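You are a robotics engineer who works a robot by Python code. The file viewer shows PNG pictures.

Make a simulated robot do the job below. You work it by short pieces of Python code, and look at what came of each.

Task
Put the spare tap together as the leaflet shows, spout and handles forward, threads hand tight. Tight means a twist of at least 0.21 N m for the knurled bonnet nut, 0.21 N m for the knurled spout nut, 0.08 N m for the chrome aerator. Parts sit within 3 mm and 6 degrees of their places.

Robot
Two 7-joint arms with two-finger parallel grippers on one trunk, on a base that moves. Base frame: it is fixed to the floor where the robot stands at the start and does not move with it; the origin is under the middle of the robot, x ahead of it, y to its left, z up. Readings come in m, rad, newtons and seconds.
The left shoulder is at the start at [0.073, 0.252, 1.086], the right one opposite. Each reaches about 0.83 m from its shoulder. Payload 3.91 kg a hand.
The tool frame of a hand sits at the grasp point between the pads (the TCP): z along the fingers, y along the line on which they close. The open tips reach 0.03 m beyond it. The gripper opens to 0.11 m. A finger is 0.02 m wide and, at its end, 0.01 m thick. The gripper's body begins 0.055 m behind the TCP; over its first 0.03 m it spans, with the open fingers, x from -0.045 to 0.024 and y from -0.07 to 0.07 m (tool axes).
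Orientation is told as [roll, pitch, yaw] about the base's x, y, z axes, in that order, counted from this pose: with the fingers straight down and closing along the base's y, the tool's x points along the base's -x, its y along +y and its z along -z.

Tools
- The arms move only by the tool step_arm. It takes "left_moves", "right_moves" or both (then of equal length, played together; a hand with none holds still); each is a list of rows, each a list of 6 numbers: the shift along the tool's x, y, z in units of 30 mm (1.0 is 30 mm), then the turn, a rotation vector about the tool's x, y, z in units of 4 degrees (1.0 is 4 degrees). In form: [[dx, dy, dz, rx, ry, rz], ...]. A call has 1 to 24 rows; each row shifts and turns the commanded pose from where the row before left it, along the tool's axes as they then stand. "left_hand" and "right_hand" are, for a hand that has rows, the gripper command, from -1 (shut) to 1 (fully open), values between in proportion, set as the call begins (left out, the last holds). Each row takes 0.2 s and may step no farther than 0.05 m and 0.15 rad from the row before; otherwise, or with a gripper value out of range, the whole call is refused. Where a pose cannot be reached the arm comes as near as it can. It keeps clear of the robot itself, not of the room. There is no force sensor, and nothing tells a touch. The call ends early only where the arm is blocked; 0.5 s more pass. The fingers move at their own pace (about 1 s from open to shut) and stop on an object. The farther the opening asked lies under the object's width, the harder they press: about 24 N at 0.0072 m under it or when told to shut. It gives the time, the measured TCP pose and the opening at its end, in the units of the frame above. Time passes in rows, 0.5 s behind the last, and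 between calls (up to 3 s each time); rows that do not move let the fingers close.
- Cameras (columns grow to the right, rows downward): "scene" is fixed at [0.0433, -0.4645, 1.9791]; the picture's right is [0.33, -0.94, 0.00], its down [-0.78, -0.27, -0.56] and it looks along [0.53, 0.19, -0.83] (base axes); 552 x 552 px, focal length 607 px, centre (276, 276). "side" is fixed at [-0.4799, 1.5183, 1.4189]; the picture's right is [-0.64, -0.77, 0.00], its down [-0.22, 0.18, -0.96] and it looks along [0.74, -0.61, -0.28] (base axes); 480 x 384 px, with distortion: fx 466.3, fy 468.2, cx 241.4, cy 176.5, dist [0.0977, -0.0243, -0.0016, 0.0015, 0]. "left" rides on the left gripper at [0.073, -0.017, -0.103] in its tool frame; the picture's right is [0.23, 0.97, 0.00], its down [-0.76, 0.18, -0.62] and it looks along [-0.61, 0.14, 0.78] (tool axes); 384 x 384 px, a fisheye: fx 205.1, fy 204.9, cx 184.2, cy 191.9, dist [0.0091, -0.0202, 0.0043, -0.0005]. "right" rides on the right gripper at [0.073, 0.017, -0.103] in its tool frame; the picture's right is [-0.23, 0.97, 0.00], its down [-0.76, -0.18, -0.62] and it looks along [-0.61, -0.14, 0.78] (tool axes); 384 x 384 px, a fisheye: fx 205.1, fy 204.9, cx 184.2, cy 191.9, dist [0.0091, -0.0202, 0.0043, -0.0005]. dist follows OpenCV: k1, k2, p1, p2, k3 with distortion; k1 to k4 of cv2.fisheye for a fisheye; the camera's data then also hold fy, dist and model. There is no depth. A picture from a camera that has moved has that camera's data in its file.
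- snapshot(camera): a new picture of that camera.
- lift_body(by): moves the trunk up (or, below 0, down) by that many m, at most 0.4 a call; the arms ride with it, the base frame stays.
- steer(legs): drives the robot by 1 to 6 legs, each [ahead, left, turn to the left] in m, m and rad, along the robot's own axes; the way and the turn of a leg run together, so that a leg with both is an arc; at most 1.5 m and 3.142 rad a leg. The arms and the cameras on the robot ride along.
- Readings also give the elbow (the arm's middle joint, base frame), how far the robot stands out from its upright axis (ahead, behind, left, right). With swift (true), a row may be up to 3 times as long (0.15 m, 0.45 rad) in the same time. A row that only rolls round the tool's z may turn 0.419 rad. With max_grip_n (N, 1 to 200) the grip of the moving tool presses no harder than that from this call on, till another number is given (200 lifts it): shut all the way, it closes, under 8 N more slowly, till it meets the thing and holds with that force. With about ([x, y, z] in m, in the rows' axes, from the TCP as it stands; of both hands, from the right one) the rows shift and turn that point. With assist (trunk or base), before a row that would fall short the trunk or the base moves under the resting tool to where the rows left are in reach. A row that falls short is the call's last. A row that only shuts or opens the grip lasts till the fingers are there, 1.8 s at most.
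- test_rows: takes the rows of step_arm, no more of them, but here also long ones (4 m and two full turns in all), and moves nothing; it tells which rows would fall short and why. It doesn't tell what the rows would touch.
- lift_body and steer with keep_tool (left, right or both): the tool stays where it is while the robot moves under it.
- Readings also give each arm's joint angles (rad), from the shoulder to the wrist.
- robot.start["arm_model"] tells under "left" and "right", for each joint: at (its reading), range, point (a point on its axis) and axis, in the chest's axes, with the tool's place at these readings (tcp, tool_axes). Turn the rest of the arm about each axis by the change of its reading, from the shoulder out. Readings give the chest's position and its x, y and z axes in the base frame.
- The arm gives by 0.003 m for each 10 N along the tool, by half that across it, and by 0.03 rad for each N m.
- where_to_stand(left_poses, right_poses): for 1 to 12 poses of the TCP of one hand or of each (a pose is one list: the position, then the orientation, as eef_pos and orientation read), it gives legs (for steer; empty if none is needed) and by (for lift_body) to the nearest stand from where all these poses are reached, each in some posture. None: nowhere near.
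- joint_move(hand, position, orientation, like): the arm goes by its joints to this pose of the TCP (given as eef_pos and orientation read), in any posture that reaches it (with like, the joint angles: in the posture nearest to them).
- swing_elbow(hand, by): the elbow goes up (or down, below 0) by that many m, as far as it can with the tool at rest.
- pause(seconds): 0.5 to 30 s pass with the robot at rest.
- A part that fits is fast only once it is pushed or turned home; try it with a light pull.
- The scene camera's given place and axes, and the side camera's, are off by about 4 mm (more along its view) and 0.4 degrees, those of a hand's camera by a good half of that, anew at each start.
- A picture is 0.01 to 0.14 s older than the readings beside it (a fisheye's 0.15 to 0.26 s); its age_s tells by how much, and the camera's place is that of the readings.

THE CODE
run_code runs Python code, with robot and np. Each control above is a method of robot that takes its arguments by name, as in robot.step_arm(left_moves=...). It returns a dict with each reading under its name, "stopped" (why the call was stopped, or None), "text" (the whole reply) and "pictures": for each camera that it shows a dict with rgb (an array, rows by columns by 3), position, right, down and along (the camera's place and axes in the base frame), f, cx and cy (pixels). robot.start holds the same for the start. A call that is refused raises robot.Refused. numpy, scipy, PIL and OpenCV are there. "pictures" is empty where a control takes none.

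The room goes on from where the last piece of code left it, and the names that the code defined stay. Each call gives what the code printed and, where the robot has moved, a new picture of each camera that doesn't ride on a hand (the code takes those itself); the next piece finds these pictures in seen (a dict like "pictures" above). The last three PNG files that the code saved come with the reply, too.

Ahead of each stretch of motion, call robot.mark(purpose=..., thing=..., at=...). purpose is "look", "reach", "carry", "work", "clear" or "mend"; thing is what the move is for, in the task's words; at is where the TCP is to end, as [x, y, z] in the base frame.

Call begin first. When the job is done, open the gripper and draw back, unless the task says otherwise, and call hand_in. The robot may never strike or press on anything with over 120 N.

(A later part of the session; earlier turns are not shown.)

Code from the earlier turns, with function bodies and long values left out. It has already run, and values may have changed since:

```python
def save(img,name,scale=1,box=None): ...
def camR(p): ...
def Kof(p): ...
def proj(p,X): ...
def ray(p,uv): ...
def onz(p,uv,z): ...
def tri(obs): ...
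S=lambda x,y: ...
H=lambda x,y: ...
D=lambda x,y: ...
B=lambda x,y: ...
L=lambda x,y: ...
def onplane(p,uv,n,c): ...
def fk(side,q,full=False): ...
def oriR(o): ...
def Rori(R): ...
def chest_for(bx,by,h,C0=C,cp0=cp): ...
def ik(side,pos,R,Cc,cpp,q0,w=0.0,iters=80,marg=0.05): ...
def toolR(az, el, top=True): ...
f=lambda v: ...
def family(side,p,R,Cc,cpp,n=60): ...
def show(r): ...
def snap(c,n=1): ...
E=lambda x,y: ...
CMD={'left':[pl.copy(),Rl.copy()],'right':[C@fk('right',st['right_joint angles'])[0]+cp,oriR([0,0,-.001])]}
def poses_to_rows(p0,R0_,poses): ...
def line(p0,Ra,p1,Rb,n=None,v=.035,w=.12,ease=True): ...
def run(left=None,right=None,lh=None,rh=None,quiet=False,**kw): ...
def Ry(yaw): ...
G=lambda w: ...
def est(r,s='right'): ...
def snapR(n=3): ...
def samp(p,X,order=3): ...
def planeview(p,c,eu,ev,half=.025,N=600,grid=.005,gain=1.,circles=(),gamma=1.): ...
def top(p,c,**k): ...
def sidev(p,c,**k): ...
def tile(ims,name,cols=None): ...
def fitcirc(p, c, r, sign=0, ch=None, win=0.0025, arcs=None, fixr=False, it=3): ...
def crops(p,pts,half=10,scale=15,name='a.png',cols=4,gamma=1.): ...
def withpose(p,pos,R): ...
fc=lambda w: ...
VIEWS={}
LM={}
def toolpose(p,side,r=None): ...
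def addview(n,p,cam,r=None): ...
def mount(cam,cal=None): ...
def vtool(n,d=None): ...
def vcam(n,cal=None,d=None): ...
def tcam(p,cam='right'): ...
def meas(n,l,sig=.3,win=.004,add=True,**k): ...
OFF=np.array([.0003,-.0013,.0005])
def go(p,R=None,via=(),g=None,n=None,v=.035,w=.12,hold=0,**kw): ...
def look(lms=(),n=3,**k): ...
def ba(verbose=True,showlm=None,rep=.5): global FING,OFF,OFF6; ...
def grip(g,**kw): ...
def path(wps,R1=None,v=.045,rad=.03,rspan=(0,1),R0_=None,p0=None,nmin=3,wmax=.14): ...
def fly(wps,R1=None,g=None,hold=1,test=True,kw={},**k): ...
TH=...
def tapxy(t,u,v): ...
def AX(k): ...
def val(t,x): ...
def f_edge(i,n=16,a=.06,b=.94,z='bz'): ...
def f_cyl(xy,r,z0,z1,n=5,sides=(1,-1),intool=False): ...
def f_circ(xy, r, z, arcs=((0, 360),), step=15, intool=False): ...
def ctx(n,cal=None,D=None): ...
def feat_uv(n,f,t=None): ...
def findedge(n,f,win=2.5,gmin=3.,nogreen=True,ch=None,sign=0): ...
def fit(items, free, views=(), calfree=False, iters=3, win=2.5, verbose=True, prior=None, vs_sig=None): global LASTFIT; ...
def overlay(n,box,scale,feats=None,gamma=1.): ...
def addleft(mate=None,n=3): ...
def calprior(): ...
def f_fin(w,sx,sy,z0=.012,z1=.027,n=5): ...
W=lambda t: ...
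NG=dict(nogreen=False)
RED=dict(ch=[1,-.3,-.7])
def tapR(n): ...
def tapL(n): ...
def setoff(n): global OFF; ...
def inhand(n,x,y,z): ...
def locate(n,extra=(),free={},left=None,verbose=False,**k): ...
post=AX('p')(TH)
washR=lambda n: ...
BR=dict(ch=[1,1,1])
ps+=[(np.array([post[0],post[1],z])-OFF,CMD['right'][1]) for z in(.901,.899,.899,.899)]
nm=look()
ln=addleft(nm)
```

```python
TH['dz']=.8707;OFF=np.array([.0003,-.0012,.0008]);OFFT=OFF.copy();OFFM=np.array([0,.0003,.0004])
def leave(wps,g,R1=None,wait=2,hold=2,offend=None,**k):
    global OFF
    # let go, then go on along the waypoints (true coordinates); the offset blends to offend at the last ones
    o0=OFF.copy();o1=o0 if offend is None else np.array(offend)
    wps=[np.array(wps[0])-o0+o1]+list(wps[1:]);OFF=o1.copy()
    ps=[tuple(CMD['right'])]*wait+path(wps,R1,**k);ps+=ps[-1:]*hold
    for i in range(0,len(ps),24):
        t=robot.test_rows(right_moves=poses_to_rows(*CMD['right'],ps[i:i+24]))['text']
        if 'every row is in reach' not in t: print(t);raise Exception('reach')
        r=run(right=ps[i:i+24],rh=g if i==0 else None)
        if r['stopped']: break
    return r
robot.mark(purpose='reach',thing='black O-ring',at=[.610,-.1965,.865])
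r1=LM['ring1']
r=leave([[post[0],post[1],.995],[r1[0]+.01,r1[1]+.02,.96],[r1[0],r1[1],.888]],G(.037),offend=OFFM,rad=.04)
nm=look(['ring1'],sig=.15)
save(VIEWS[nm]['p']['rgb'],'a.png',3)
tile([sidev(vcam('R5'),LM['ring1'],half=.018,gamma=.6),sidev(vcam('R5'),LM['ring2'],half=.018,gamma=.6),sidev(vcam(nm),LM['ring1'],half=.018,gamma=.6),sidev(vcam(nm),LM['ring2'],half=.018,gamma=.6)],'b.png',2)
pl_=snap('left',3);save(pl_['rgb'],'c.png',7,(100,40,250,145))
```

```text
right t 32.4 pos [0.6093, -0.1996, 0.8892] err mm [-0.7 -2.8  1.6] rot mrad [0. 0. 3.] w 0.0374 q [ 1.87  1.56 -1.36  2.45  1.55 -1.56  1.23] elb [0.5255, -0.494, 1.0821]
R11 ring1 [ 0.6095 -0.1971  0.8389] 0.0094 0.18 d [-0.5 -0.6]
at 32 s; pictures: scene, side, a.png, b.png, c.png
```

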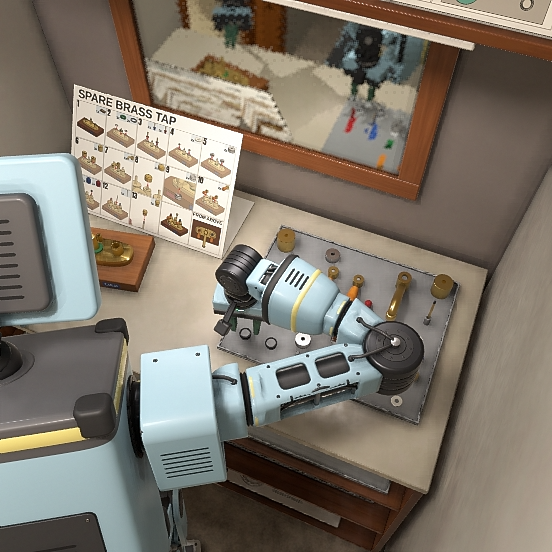

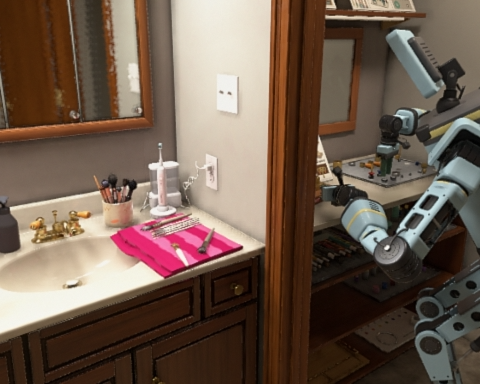

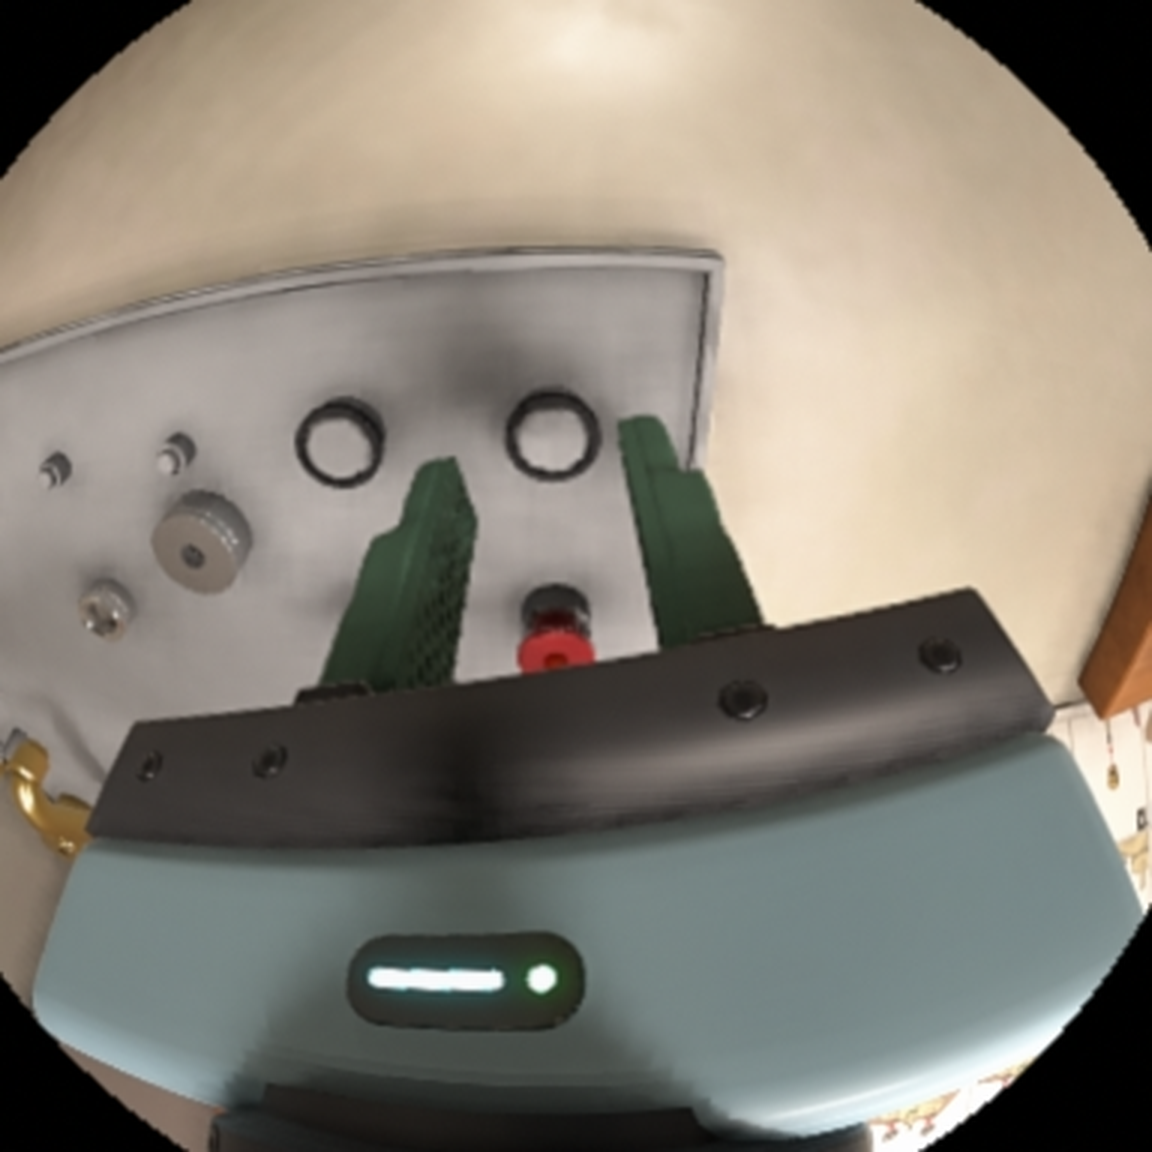

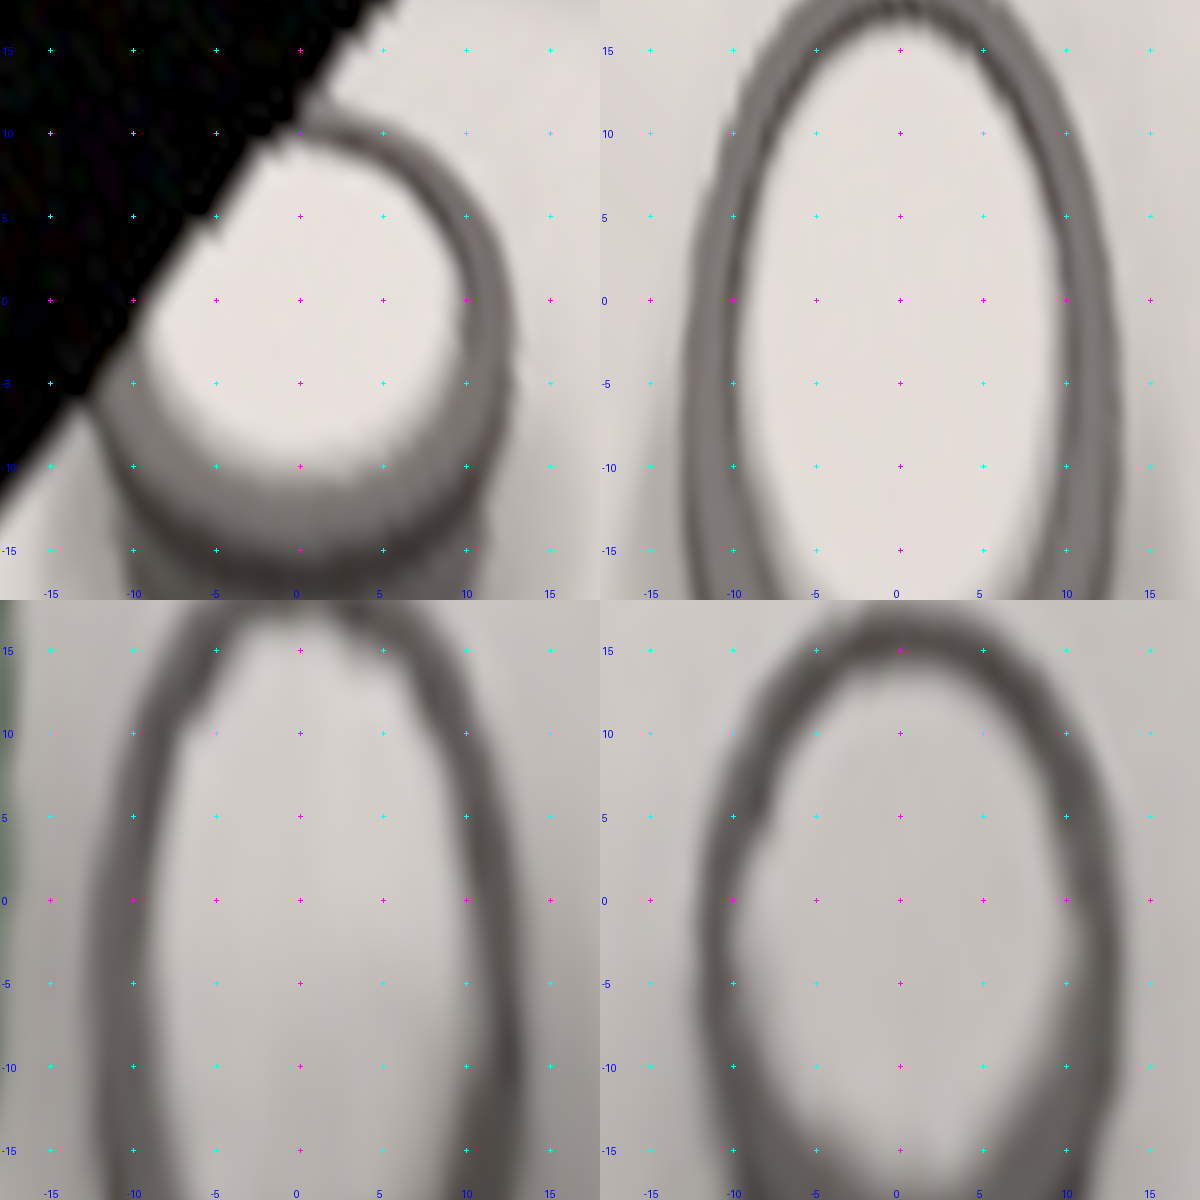

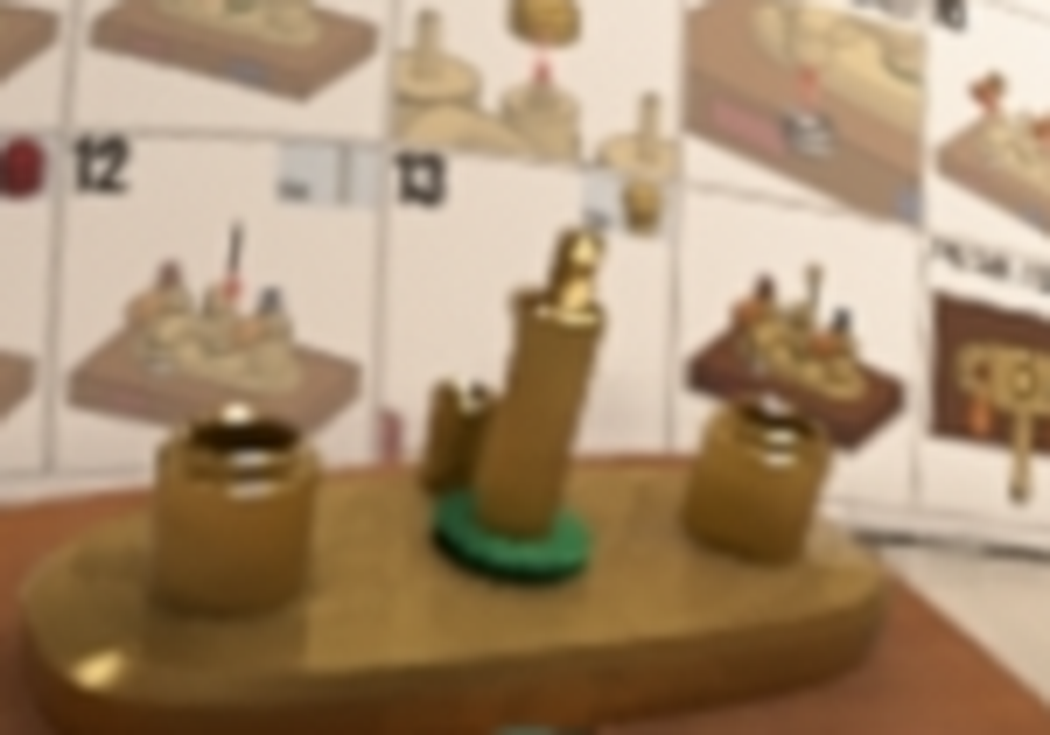

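```python
ln=addleft(None,4);fit(tapL(ln)+[(ln,f_cyl(AX('p'),'pr',.897,.913),.25,{})],{},[ln])
fe=[f_circ(AX('p'),.014,.8707,[(-90,90)]),f_circ(AX('p'),.014,.8747)]
tile([overlay(ln,(150,95,200,135),14,fe),overlay('L10',(150,95,200,135),14,fe)],'a.png')
s4=snap('scene',4);save(s4['rgb'],'b.png',12,(75,220,150,280))
```

```text
L27x:6/0.19 L27x:5/0.22 L27x:10/0.14 L27x:4/0.37 L27x:10/0.12 L27x:10/0.21
{}
L27x [-0.6  0.2 -0.3  0.5 -0.2 -0.1]
at 32 s; pictures: a.png, b.png
```

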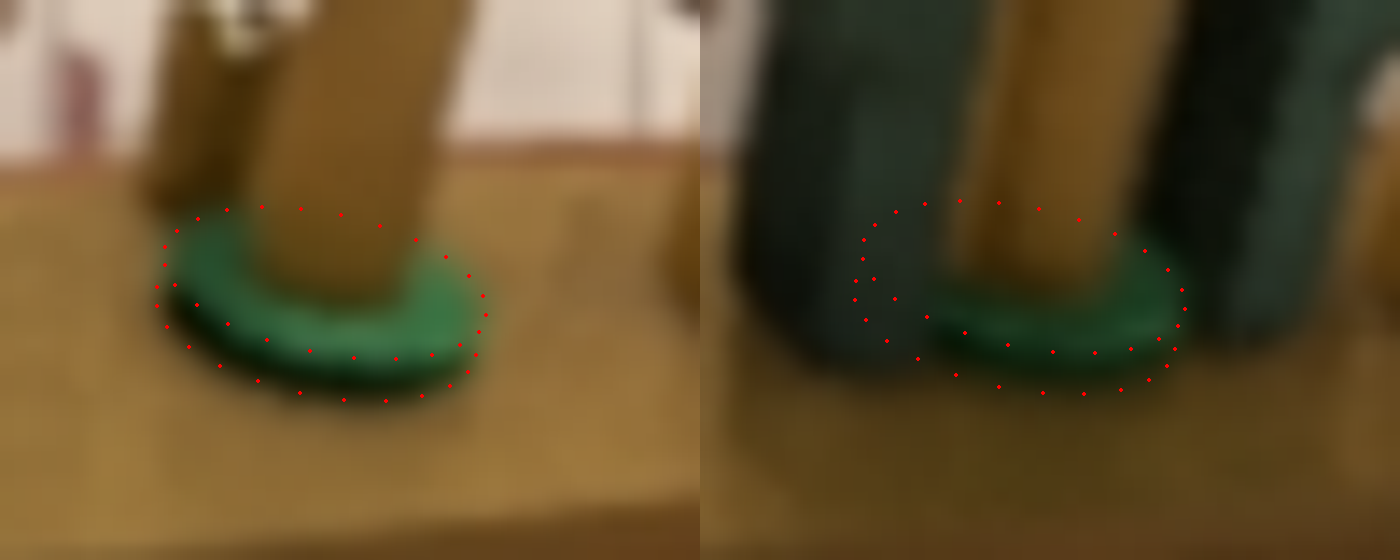

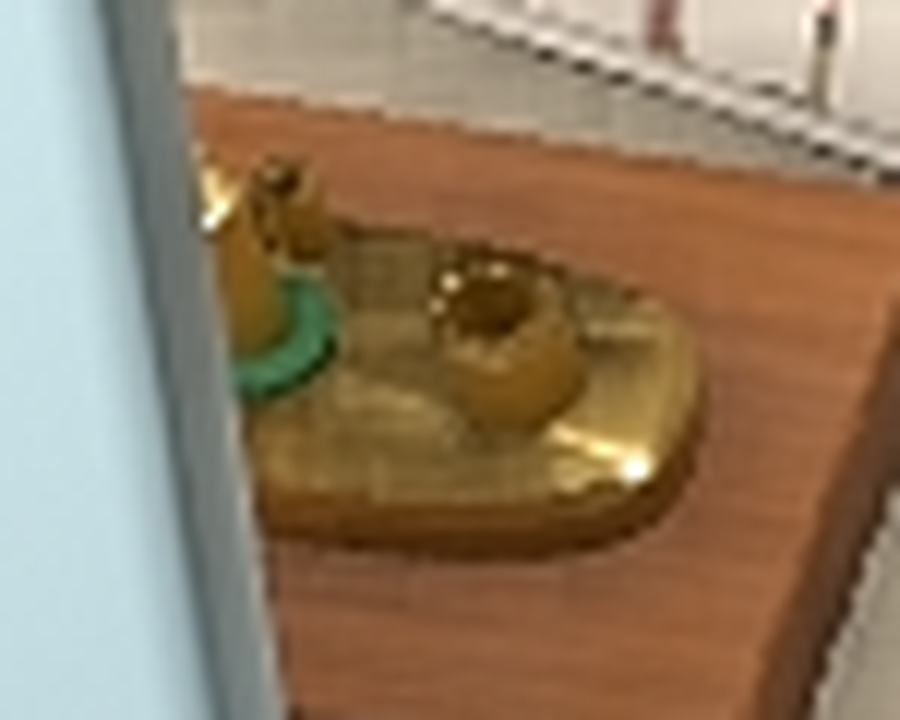

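```python
for n in ['R2','R3','R4','R5']: VIEWS[n].setdefault('loose',np.array([.0006]*3+[.001]*3))
TH.update(r1x=LM['ring1'][0],r1y=LM['ring1'][1],r2x=LM['ring2'][0],r2y=LM['ring2'][1],qr=.0095,qz=.8389,oro=.0128,ot=.8382,ob=.8355,qb=.0113,mz=.8274)
XY=lambda k:(lambda t:np.array([t[k+'x'],t[k+'y']]))
def ringfe(n,k,full=True):
    it=[(n,f_circ(XY(k),'qr','qz',[(100,260)]),.2,dict(BR,win=1.5)),(n,f_circ(XY(k),'oro','ot',[(105,255)]),.2,dict(BR,win=2))]
    if full: it+=[(n,f_circ(XY(k),'qb','mz',[(-45,45)]),.3,dict(BR,win=2.5))]
    return it
it=ringfe('R5','r2')+ringfe('R3','r2')+ringfe('R3','r1')+ringfe('R2','r1')+ringfe('R11','r1')+ringfe('R11','r2')+[('R5',f_circ(XY('r1'),'qb','mz',[(-45,45)]),.3,BR)]
it+=[(n,f_circ(XY(k),'oro','ob',[(-40,40)]),.3,dict(ch=[1,1,1],sign=0,win=1.2)) for n,k in [('R5','r1'),('R3','r1')]]
fit(it,dict(r1x=.001,r1y=.001,r2x=.001,r2y=.001,qr=.001,qz=.001,oro=.001,ot=.002,ob=.002,qb=.001,mz=.001),['R11'])
tile([overlay('R5',(322,25,372,75),12,gamma=.55),overlay('R3',(308,20,358,70),12,gamma=.55),overlay('R11',(160,120,210,170),12,gamma=.55),overlay('R11',(90,122,140,172),12,gamma=.55)],'a.png',2)
print(vtool('R11')[0])
```

```text
R5:11/0.09 R5:11/0.05 R5:7/0.10 R3:11/0.07 R3:11/0.06 R3:7/0.16 R3:3/0.03 R3:3/0.04 R3:7/0.08 R2:11/0.11 R2:11/0.09 R2:7/0.10 R11:11/0.15 R11:11/0.05 R11:7/0.28 R11:11/0.09 R11:11/0.09 R11:7/0.15 R5:5/0.05 R5:3/0.04 R3:6/0.05
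{'r1x': '610.1±0.1', 'r1y': '-197.0±0.2', 'r2x': '606.5±0.1', 'r2y': '-256.7±0.1', 'qr': '9.3±0.1', 'qz': '839.5±0.3', 'oro': '12.8±0.1', 'ot': '839.3±0.3', 'ob': '836.4±0.3', 'qb': '11.0±0.1', 'mz': '827.5±0.3'}
R11 [ 0.7  0.  -0.  -0.1 -0.1  0.5]
[ 0.6099 -0.199   0.8875]
at 32 s; pictures: a.png
```

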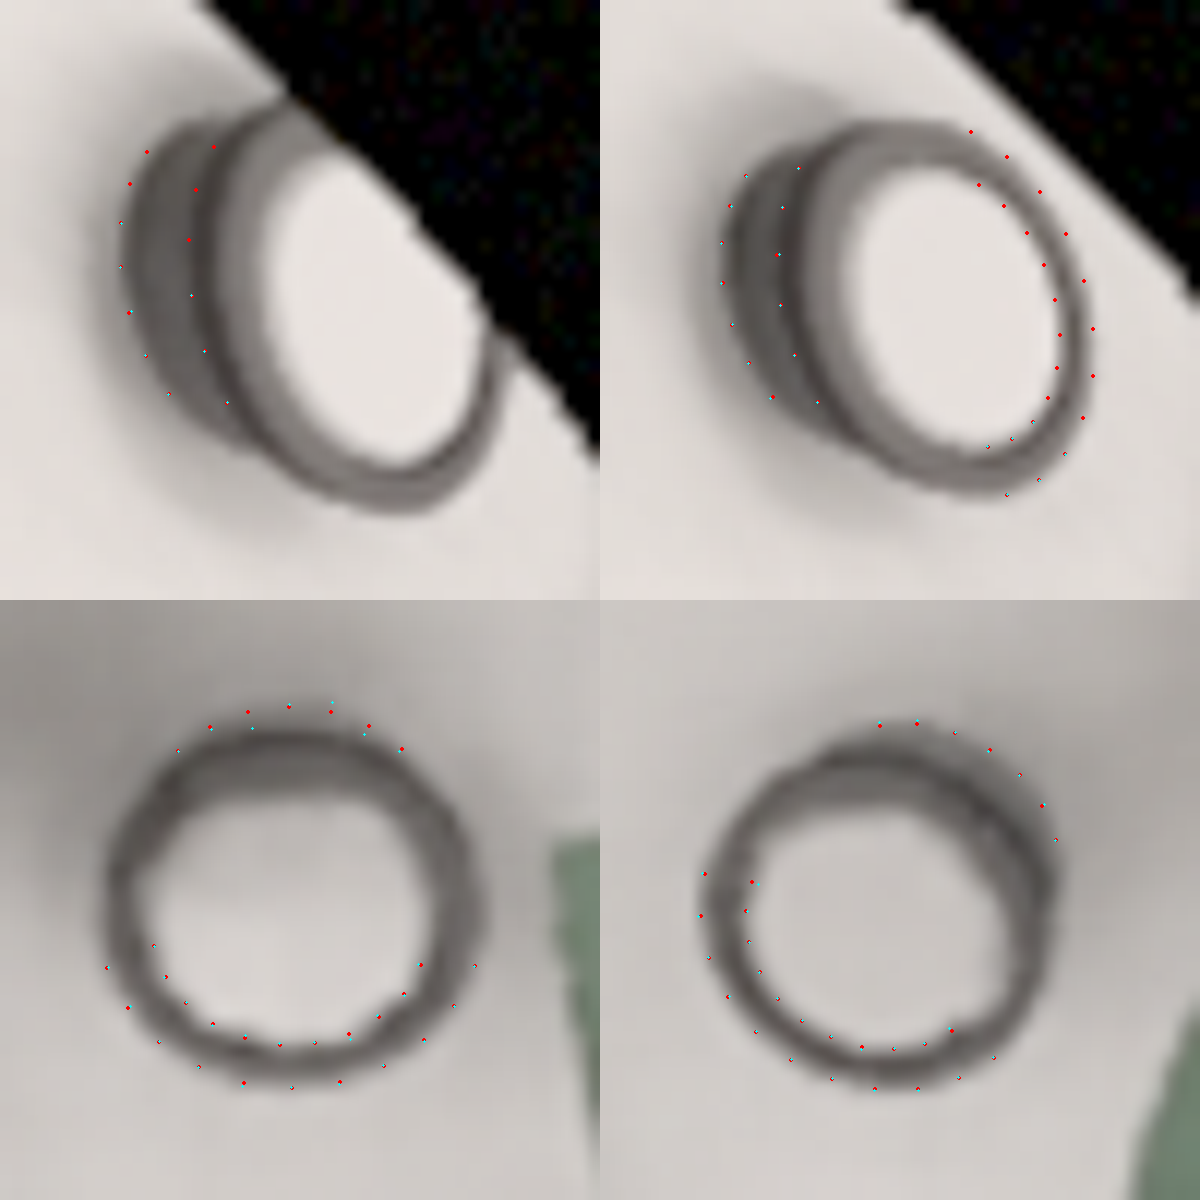

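```python
setoff('R11');OFF[2]=.0004;OFF[1]=-.0018
r=go([TH['r1x'],TH['r1y'],.8655],n=3,hold=2)
nm=look();fit(ringfe(nm,'r1',False)+ringfe(nm,'r2')+[(nm,f_circ(lambda t:LM['nut1'][:2],.0046,LM['nut1'][2]),.4,dict(BR,win=1.5))],{},[nm]);print(vtool(nm)[0]-[TH['r1x'],TH['r1y'],.8655])
overlay(nm,(70,110,250,220),6).save('a.png')
```

```text
right t 33.4 pos [0.6097, -0.1961, 0.8655] err mm [-0.4 -0.9  0.4] rot mrad [0. 0. 3.] w 0.0374 q [ 1.82  1.55 -1.4   2.44  1.48 -1.5   1.24] elb [0.5266, -0.4946, 1.082]
 R12:11/0.15 R12:11/0.16 R12:11/0.03 R12:11/0.07 R12:7/0.05 R12:24/0.10
{}
R12 [ 0.2  0.1  0.5 -0.7 -0.2 -0. ]
[ 0.0003  0.0009 -0.0002]
at 33 s; pictures: scene, side, a.png
```

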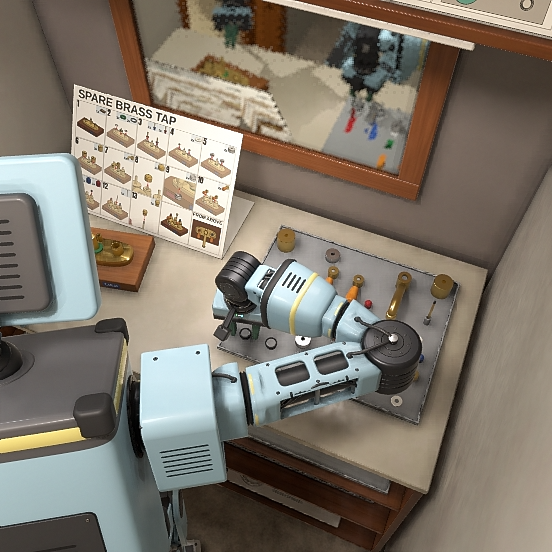

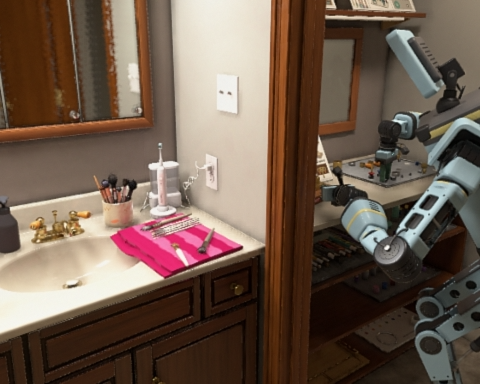

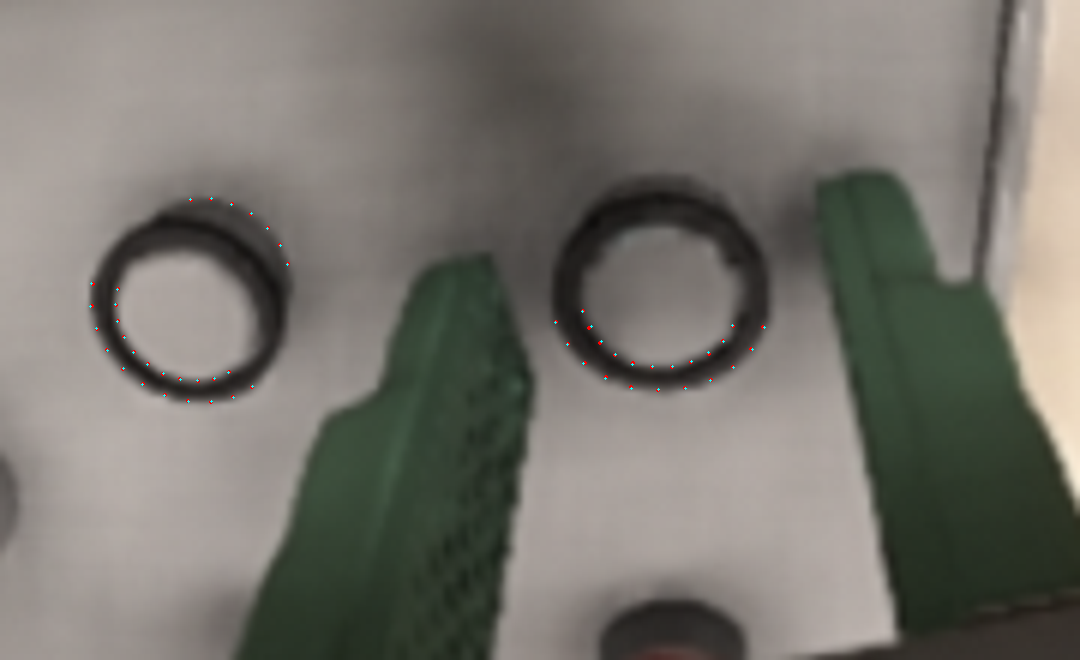

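```python
def nudge(d,g=None,hold=0,**kw):
    ps=[(CMD['right'][0]+np.array(d),CMD['right'][1])];return run(right=ps*(1+hold),rh=g,**kw)
r=nudge([-.0002,-.0008,0],g=-1,hold=3,max_grip_n=10)
assert .022<r['right_width']<.028
def carry(thing,xy,zh,ztr=.99,zup=.95,R1=None,mid=(),zfin=None,**k):
    robot.mark(purpose='carry',thing=thing,at=[float(xy[0]),float(xy[1]),float(zfin or zh)])
    c=CMD['right'][0]+OFF
    return leave([[c[0],c[1],zup],*mid,[xy[0],xy[1],ztr],[xy[0],xy[1],zh]],None,R1=R1,wait=0,offend=OFFT,rad=.04,**k)
hot=AX('h')(TH);cold=AX('c')(TH)
r=carry('black O-ring',hot,.937,zup=.96,ztr=.995)
nm=look();ln=addleft(nm);locate(nm,[(ln,f_cyl(AX('p'),'pr',.897,.913,sides=(1,)),.25,{})],left=ln)
TH.update(wx=0,wy=0,wr=.0128,wi=.010,wt=.0262,wb=.0293)
tile([overlay(nm,(140,105,230,195),7,[f_circ(W,'wr','wb',[(-60,60)],intool=True),f_circ(W,'wr','wt',[(130,230)],intool=True),f_circ(AX('h'),'ir','iz')]),overlay(ln,(90,50,180,140),7,[f_circ(W,'wr','wb',[(-60,60)],intool=True),f_circ(AX('h'),'ir','iz')])],'a.png')
```

```text
right t 35.2 pos [0.611, -0.1969, 0.8661] err mm [ 1.1 -0.9  1. ] rot mrad [0. 0. 3.] w 0.0248 q [ 1.82  1.55 -1.4   2.44  1.48 -1.5   1.24] elb [0.5268, -0.4928, 1.0816]
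right t 39.1 pos [0.6799, 0.242, 0.9385] err mm [ 0.8 -1.5  2.3] rot mrad [2. 0. 3.] w 0.0248 q [ 2.12  0.1  -1.45  1.11  1.53 -1.68  1.35] elb [0.6293, -0.0573, 1.0935]
R13 tool [0.6792 0.2426 0.9376] ori [  1.6  -0.3 152.4] d [-0.6  0.2  0.7  0.1  0.  -0.2] off [ 0.1 -0.9  1.4]
at 39 s; pictures: scene, side, a.png
```

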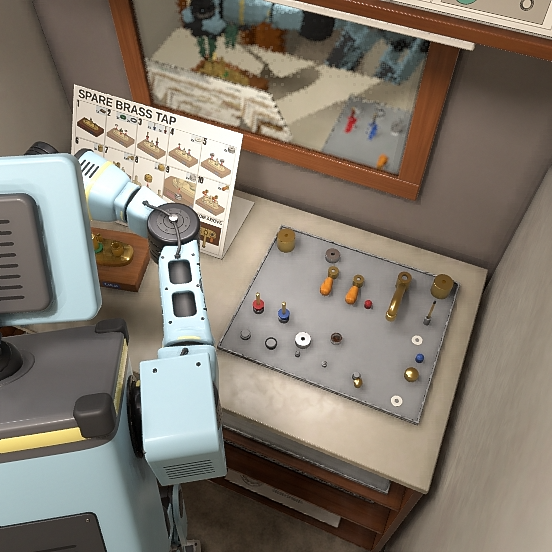

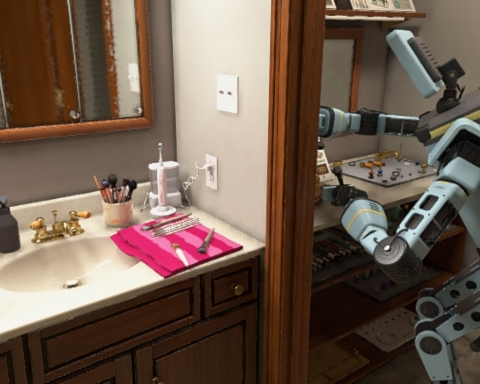

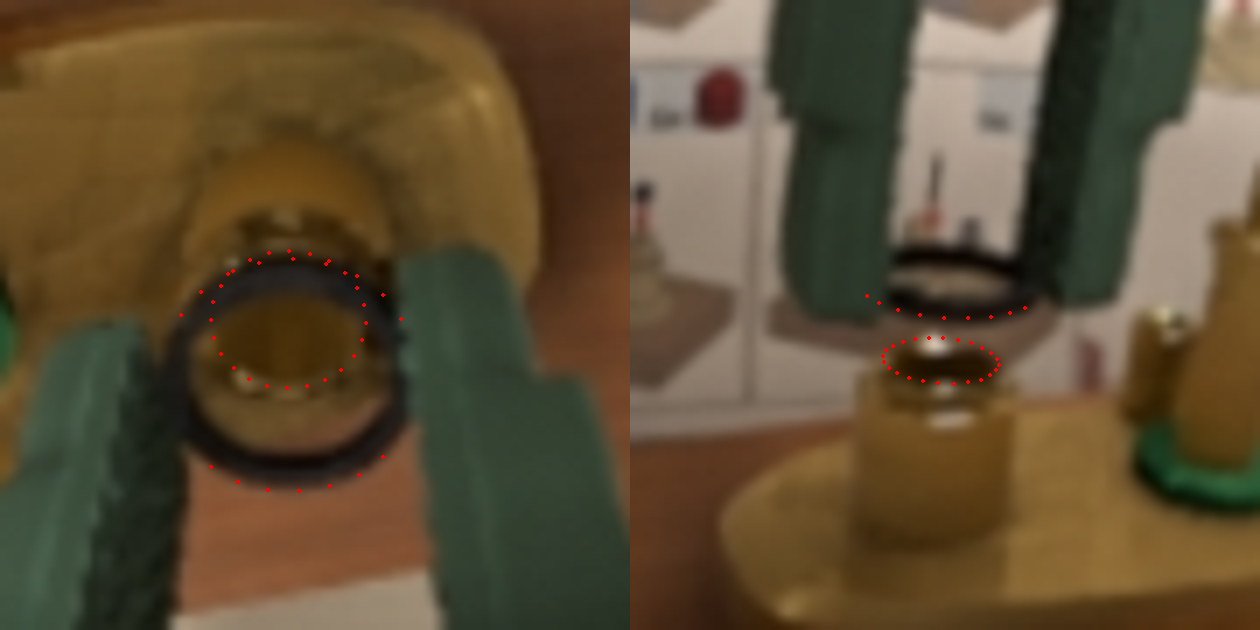

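```python
def ringhand(n,l): return [(n,f_circ(W,'wr','wb',[(-50,50)],intool=True),.3,NG),(n,f_circ(W,'wr','wt',[(130,230)],intool=True),.2,NG),(n,f_circ(W,'wi','wt',[(-60,60)],intool=True),.25,NG),(n,f_circ(W,'wi','wb',[(120,240)],intool=True),.25,NG),
   (l,f_circ(W,'wr','wb',[(-30,30)],step=10,intool=True),.2,NG),(l,f_circ(W,'wr','wt',[(150,210)],step=10,intool=True),.2,NG)]
fit(ringhand(nm,ln),dict(wx=.002,wy=.0005,wr=.0005,wi=.0005,wt=.001,wb=.001))
print('ring-hot mm',np.round((inhand(nm,TH['wx'],TH['wy'],TH['wb'])-np.r_[hot,TH['iz']])*1000,1))
c1=vcam('L27x');tile([sidev(c1,np.r_[hot,.893],half=.018,grid=.002,gamma=.8),sidev(c1,np.r_[cold,.893],half=.018,grid=.002,gamma=.8),sidev(vcam(ln),np.r_[hot,.9],half=.018,grid=.002,gamma=.8),overlay(nm,(160,125,210,175),12)],'a.png',2)
```

```text
R13:7/0.14 R13:7/0.15 R13:9/0.16 R13:9/0.10 L13:6/0.13 L13:7/0.08
{'wx': '-0.4±0.1', 'wy': '-0.2±0.1', 'wr': '13.1±0.1', 'wi': '10.2±0.1', 'wt': '27.6±0.1', 'wb': '30.2±0.1'}
ring-hot mm [ 0.2  0.2 11.2]
at 39 s; pictures: a.png
```

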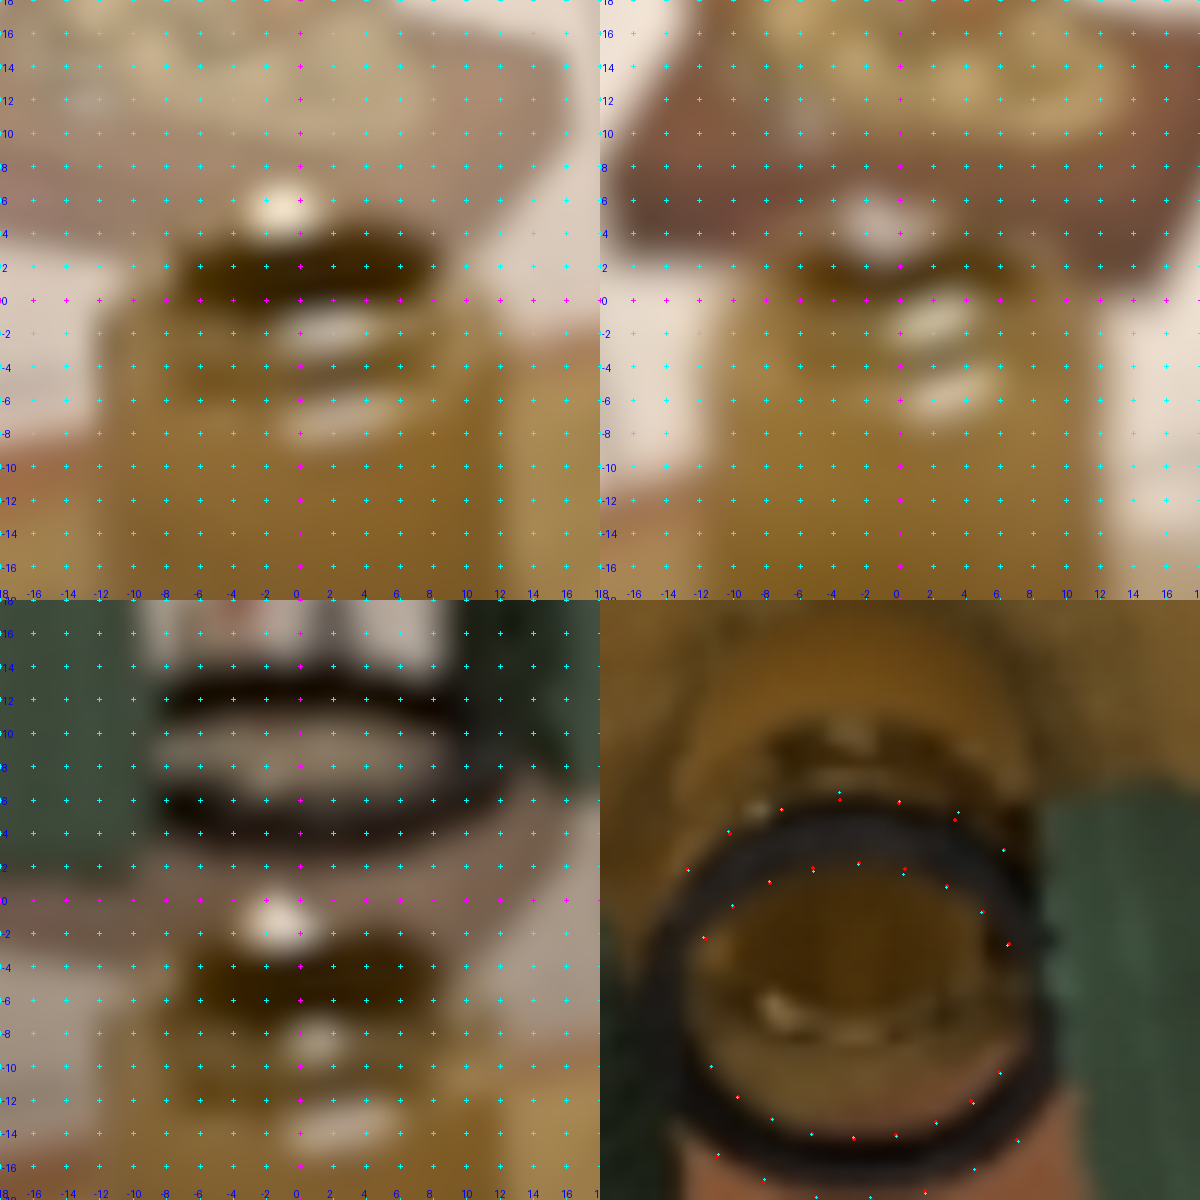

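```python
TH.update(iz=.8952,kz=.8912)
def tcpfor(xy,zpart,n,zk='wb'):
    tR=vtool(n)[1];return np.r_[xy,zpart]-tR@[TH['wx'],TH['wy'],TH[zk]]
def down(tgt,steps,hold=2,**kw):
    # straight down to tgt; steps: heights above it for each row
    ps=[(np.array(tgt)+[0,0,h]-OFF,CMD['right'][1]) for h in steps];return run(right=ps+ps[-1:]*hold,**kw)
t_=tcpfor(hot,.8912,nm)
r=down(t_,[.011,.0065,.004,.002,0,-.0012])
nm=look();ln=addleft(nm);locate(nm,[(ln,f_cyl(AX('p'),'pr',.897,.913,sides=(1,)),.25,{})],left=ln)
print('ring-hot mm',np.round((inhand(nm,TH['wx'],TH['wy'],TH['wb'])-np.r_[hot,TH['kz']])*1000,1))
tile([overlay(nm,(160,125,210,175),12,[i[1] for i in ringhand(nm,ln)[:4]]),sidev(vcam(ln),np.r_[hot,.893],half=.018,grid=.002,gamma=.8)],'a.png')
```

```text
right t 40.8 pos [0.6798, 0.2416, 0.9234] err mm [ 0.9 -1.7  4.6] rot mrad [ 2. -2.  3.] w 0.0249 q [ 2.1   0.1  -1.46  1.11  1.51 -1.66  1.36] elb [0.629, -0.0644, 1.0833]
R14 tool [0.679  0.2421 0.9229] ori [  1.7  -1.2 153.5] d [-0.3 -0.3  0.3 -0.1  0.   0.2] off [ 0.1 -1.2  4. ]
ring-hot mm [ 0.1 -0.3  1.5]
at 41 s; pictures: scene, side, a.png
```

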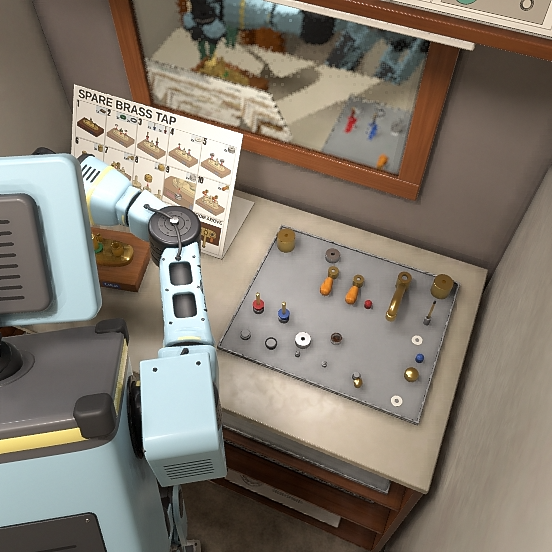

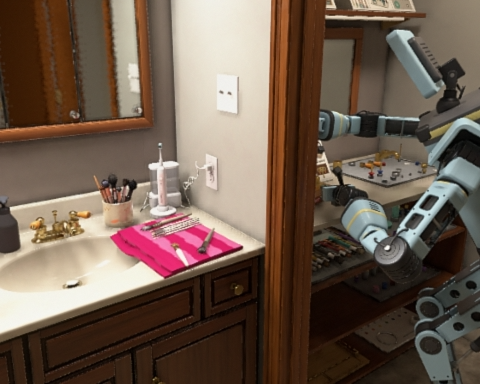

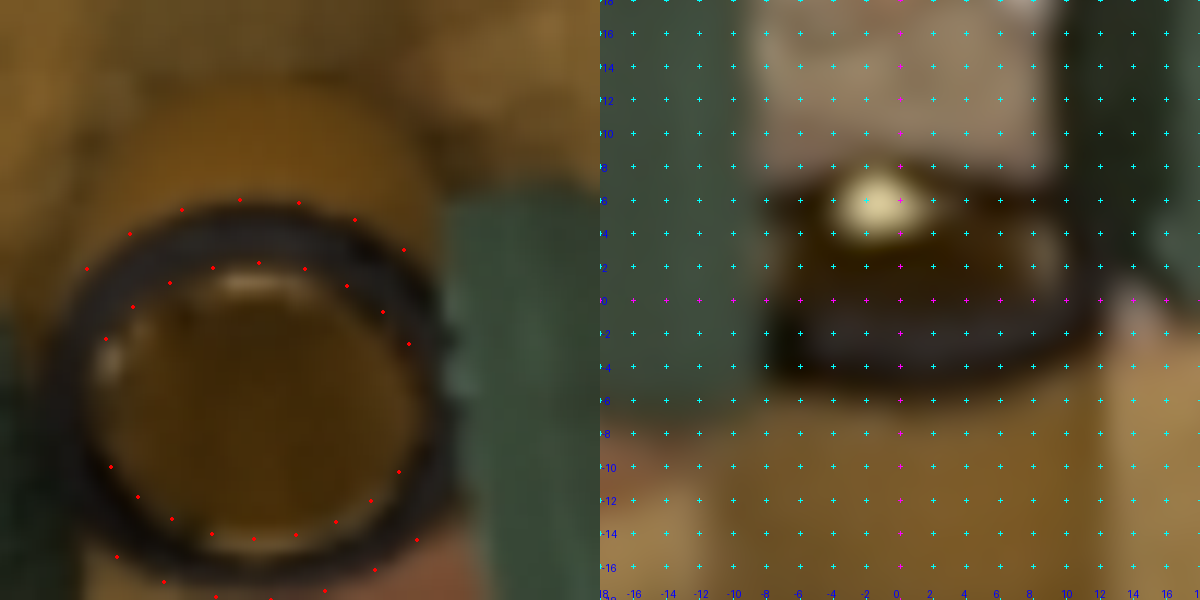

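```python
TH.update(iz=.8955,kz=.8925);OFFT=np.array([.0001,-.001,.0012]);OFF=OFFT.copy();OFFM=np.array([0,-.0014,.0005])
def fetch(thing,xy,zh,g,zgrasp,zup=.99,R1=None,zin=.965,mid=(),**k):
    robot.mark(purpose='reach',thing=thing,at=[float(xy[0]),float(xy[1]),float(zgrasp)])
    c=CMD['right'][0]+OFF
    return leave([[c[0],c[1],zup],*mid,[xy[0],xy[1],zin],[xy[0],xy[1],zh]],g,R1=R1,offend=OFFM,rad=.04,**k)
r2=XY('r2')(TH)
r=fetch('black O-ring',r2,.880,G(.037),.8655,zin=.97)
nm=look()
nutfe=lambda n:[(n,f_circ(lambda t:LM['nut1'][:2],.0046,LM['nut1'][2]),.4,dict(BR,win=2))]
fit(ringfe(nm,'r2',False)+nutfe(nm)+[(nm,f_circ(XY('r1'),'qb','mz',[(-45,45)]),.3,BR)],{},[nm]);print(vtool(nm)[0]-np.r_[r2,.880],setoff(nm))
overlay(nm,(70,100,310,220),5).save('a.png')
ln=addleft(None);fit(tapL(ln),{},[ln],verbose=False);sidev(vcam(ln),np.r_[hot,.893],half=.018,grid=.002,gamma=.8).save('b.png')
```

```text
right t 45.4 pos [0.6046, -0.2582, 0.8799] err mm [-1.9 -2.9  0.4] rot mrad [ 1. -2.  3.] w 0.0372 q [ 1.93  1.78 -1.48  2.45  1.53 -1.49  1.02] elb [0.4543, -0.5277, 1.0975]
 R15:11/0.12 R15:11/0.13 R15:16/0.62 R15:7/0.12
{}
R15 [ 0.5  0.4  0.1  0.  -0.1 -0.4]
[-0.0007 -0.0005 -0.0008] [-0.0007 -0.0019 -0.0003]
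at 45 s; pictures: scene, side, a.png, b.png
```

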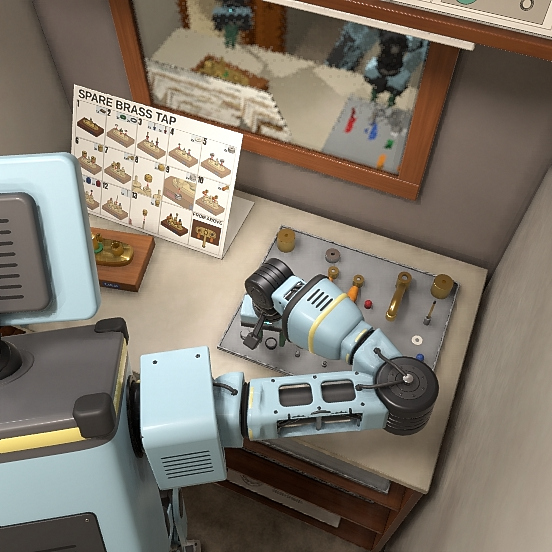

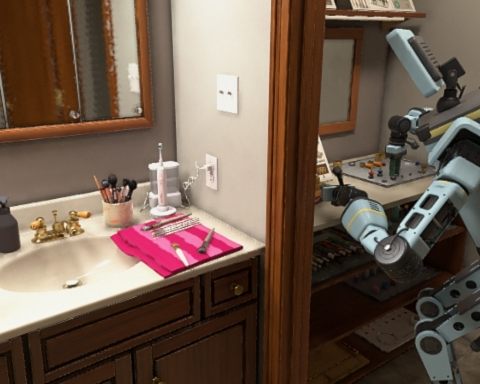

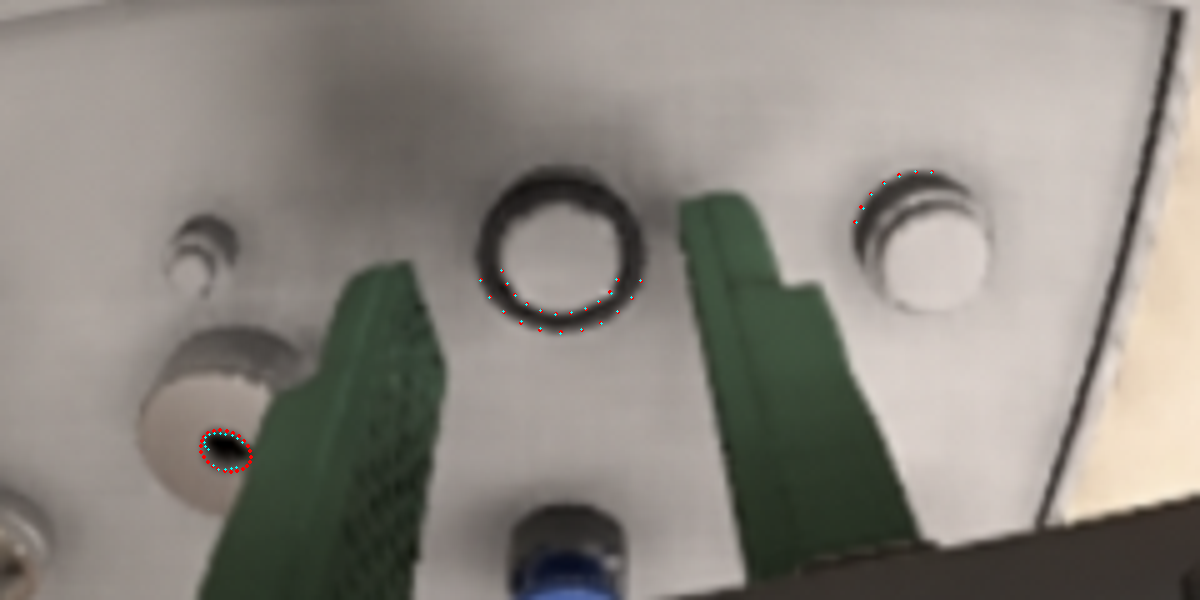

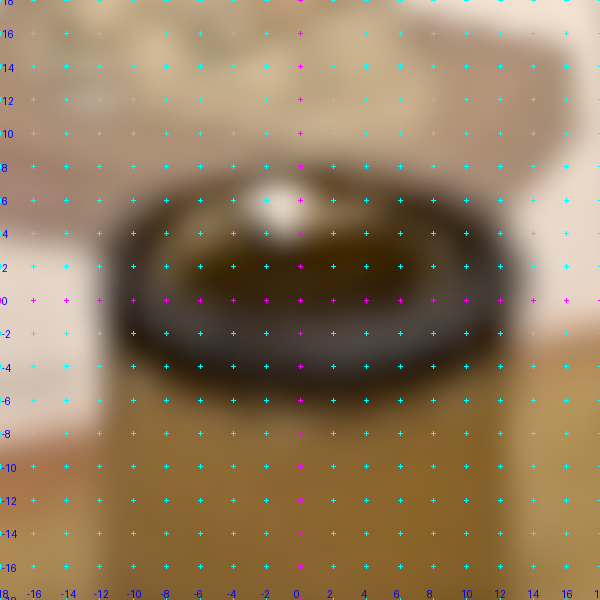

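```python
OFF=np.array([-.0004,-.0014,0])
r=go([r2[0],r2[1],.8652],n=2,hold=1)
nm=look();fit(ringfe(nm,'r2',False)+[(nm,f_circ(XY('r1'),'qb','mz',[(-45,45)]),.3,BR)],{},[nm],verbose=False);e=vtool(nm)[0]-np.r_[r2,.8652];print(e)
assert np.abs(e).max()<.002
r=nudge(-e*[1,1,.5],g=-1,hold=3,max_grip_n=10)
assert .022<r['right_width']<.028
r=carry('black O-ring',cold,.934,zup=.96,ztr=.985,zfin=.9225)
nm=look();ln=addleft(nm);locate(nm,[(ln,f_cyl(AX('p'),'pr',.897,.913,sides=(-1,)),.25,{})],left=ln)
fit(ringhand(nm,ln),dict(wx=.002,wy=.0005,wr=.0002,wi=.0002,wt=.001,wb=.001))
print('ring-cold mm',np.round((inhand(nm,TH['wx'],TH['wy'],TH['wb'])-np.r_[cold,TH['iz']])*1000,1))
tile([overlay(nm,(160,120,210,170),12,[i[1] for i in ringhand(nm,ln)[:4]]+[f_circ(AX('c'),'ir','iz'),f_circ(AX('c'),'kr','kz',[(-90,90)])]),sidev(vcam(ln),np.r_[cold,.9],half=.018,grid=.002,gamma=.8)],'a.png')
```

```text
right t 46.2 pos [0.6071, -0.2569, 0.8667] err mm [ 0.2 -1.6  1.5] rot mrad [ 1. -2.  3.] w 0.0372 q [ 1.9   1.77 -1.51  2.44  1.49 -1.45  1.03] elb [0.4617, -0.5297, 1.0968]
[0.0009 0.0001 0.0006]
right t 48.0 pos [0.6066, -0.2571, 0.8667] err mm [ 0.6 -1.7  1.8] rot mrad [ 1. -3.  3.] w 0.0247 q [ 1.9   1.77 -1.51  2.45  1.48 -1.44  1.03] elb [0.4632, -0.5298, 1.0972]
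right t 51.5 pos [0.6932, 0.1401, 0.9334] err mm [-1.6 -2.   0.6] rot mrad [ 1. -3.  3.] w 0.0247 q [ 2.06  0.42 -1.4   1.5   1.52 -1.72  1.42] elb [0.6656, -0.163, 1.0811]
R17 tool [0.6936 0.1411 0.9336] ori [  1.4  -3.  154.4] d [ 0.1 -0.3  0.2  0.1 -0.3  0.9] off [-1.2 -1.   0.8]
 R17:7/0.29 R17:7/0.14 R17:9/0.13 R17:9/0.16 L17:5/0.23 L17:6/0.07
{'wx': '-0.6±0.1', 'wy': '-0.1±0.1', 'wr': '12.9±0.1', 'wi': '10.4±0.1', 'wt': '26.8±0.1', 'wb': '29.7±0.2'}
ring-cold mm [-0.6 -0.   8.5]
at 52 s; pictures: scene, side, a.png
```

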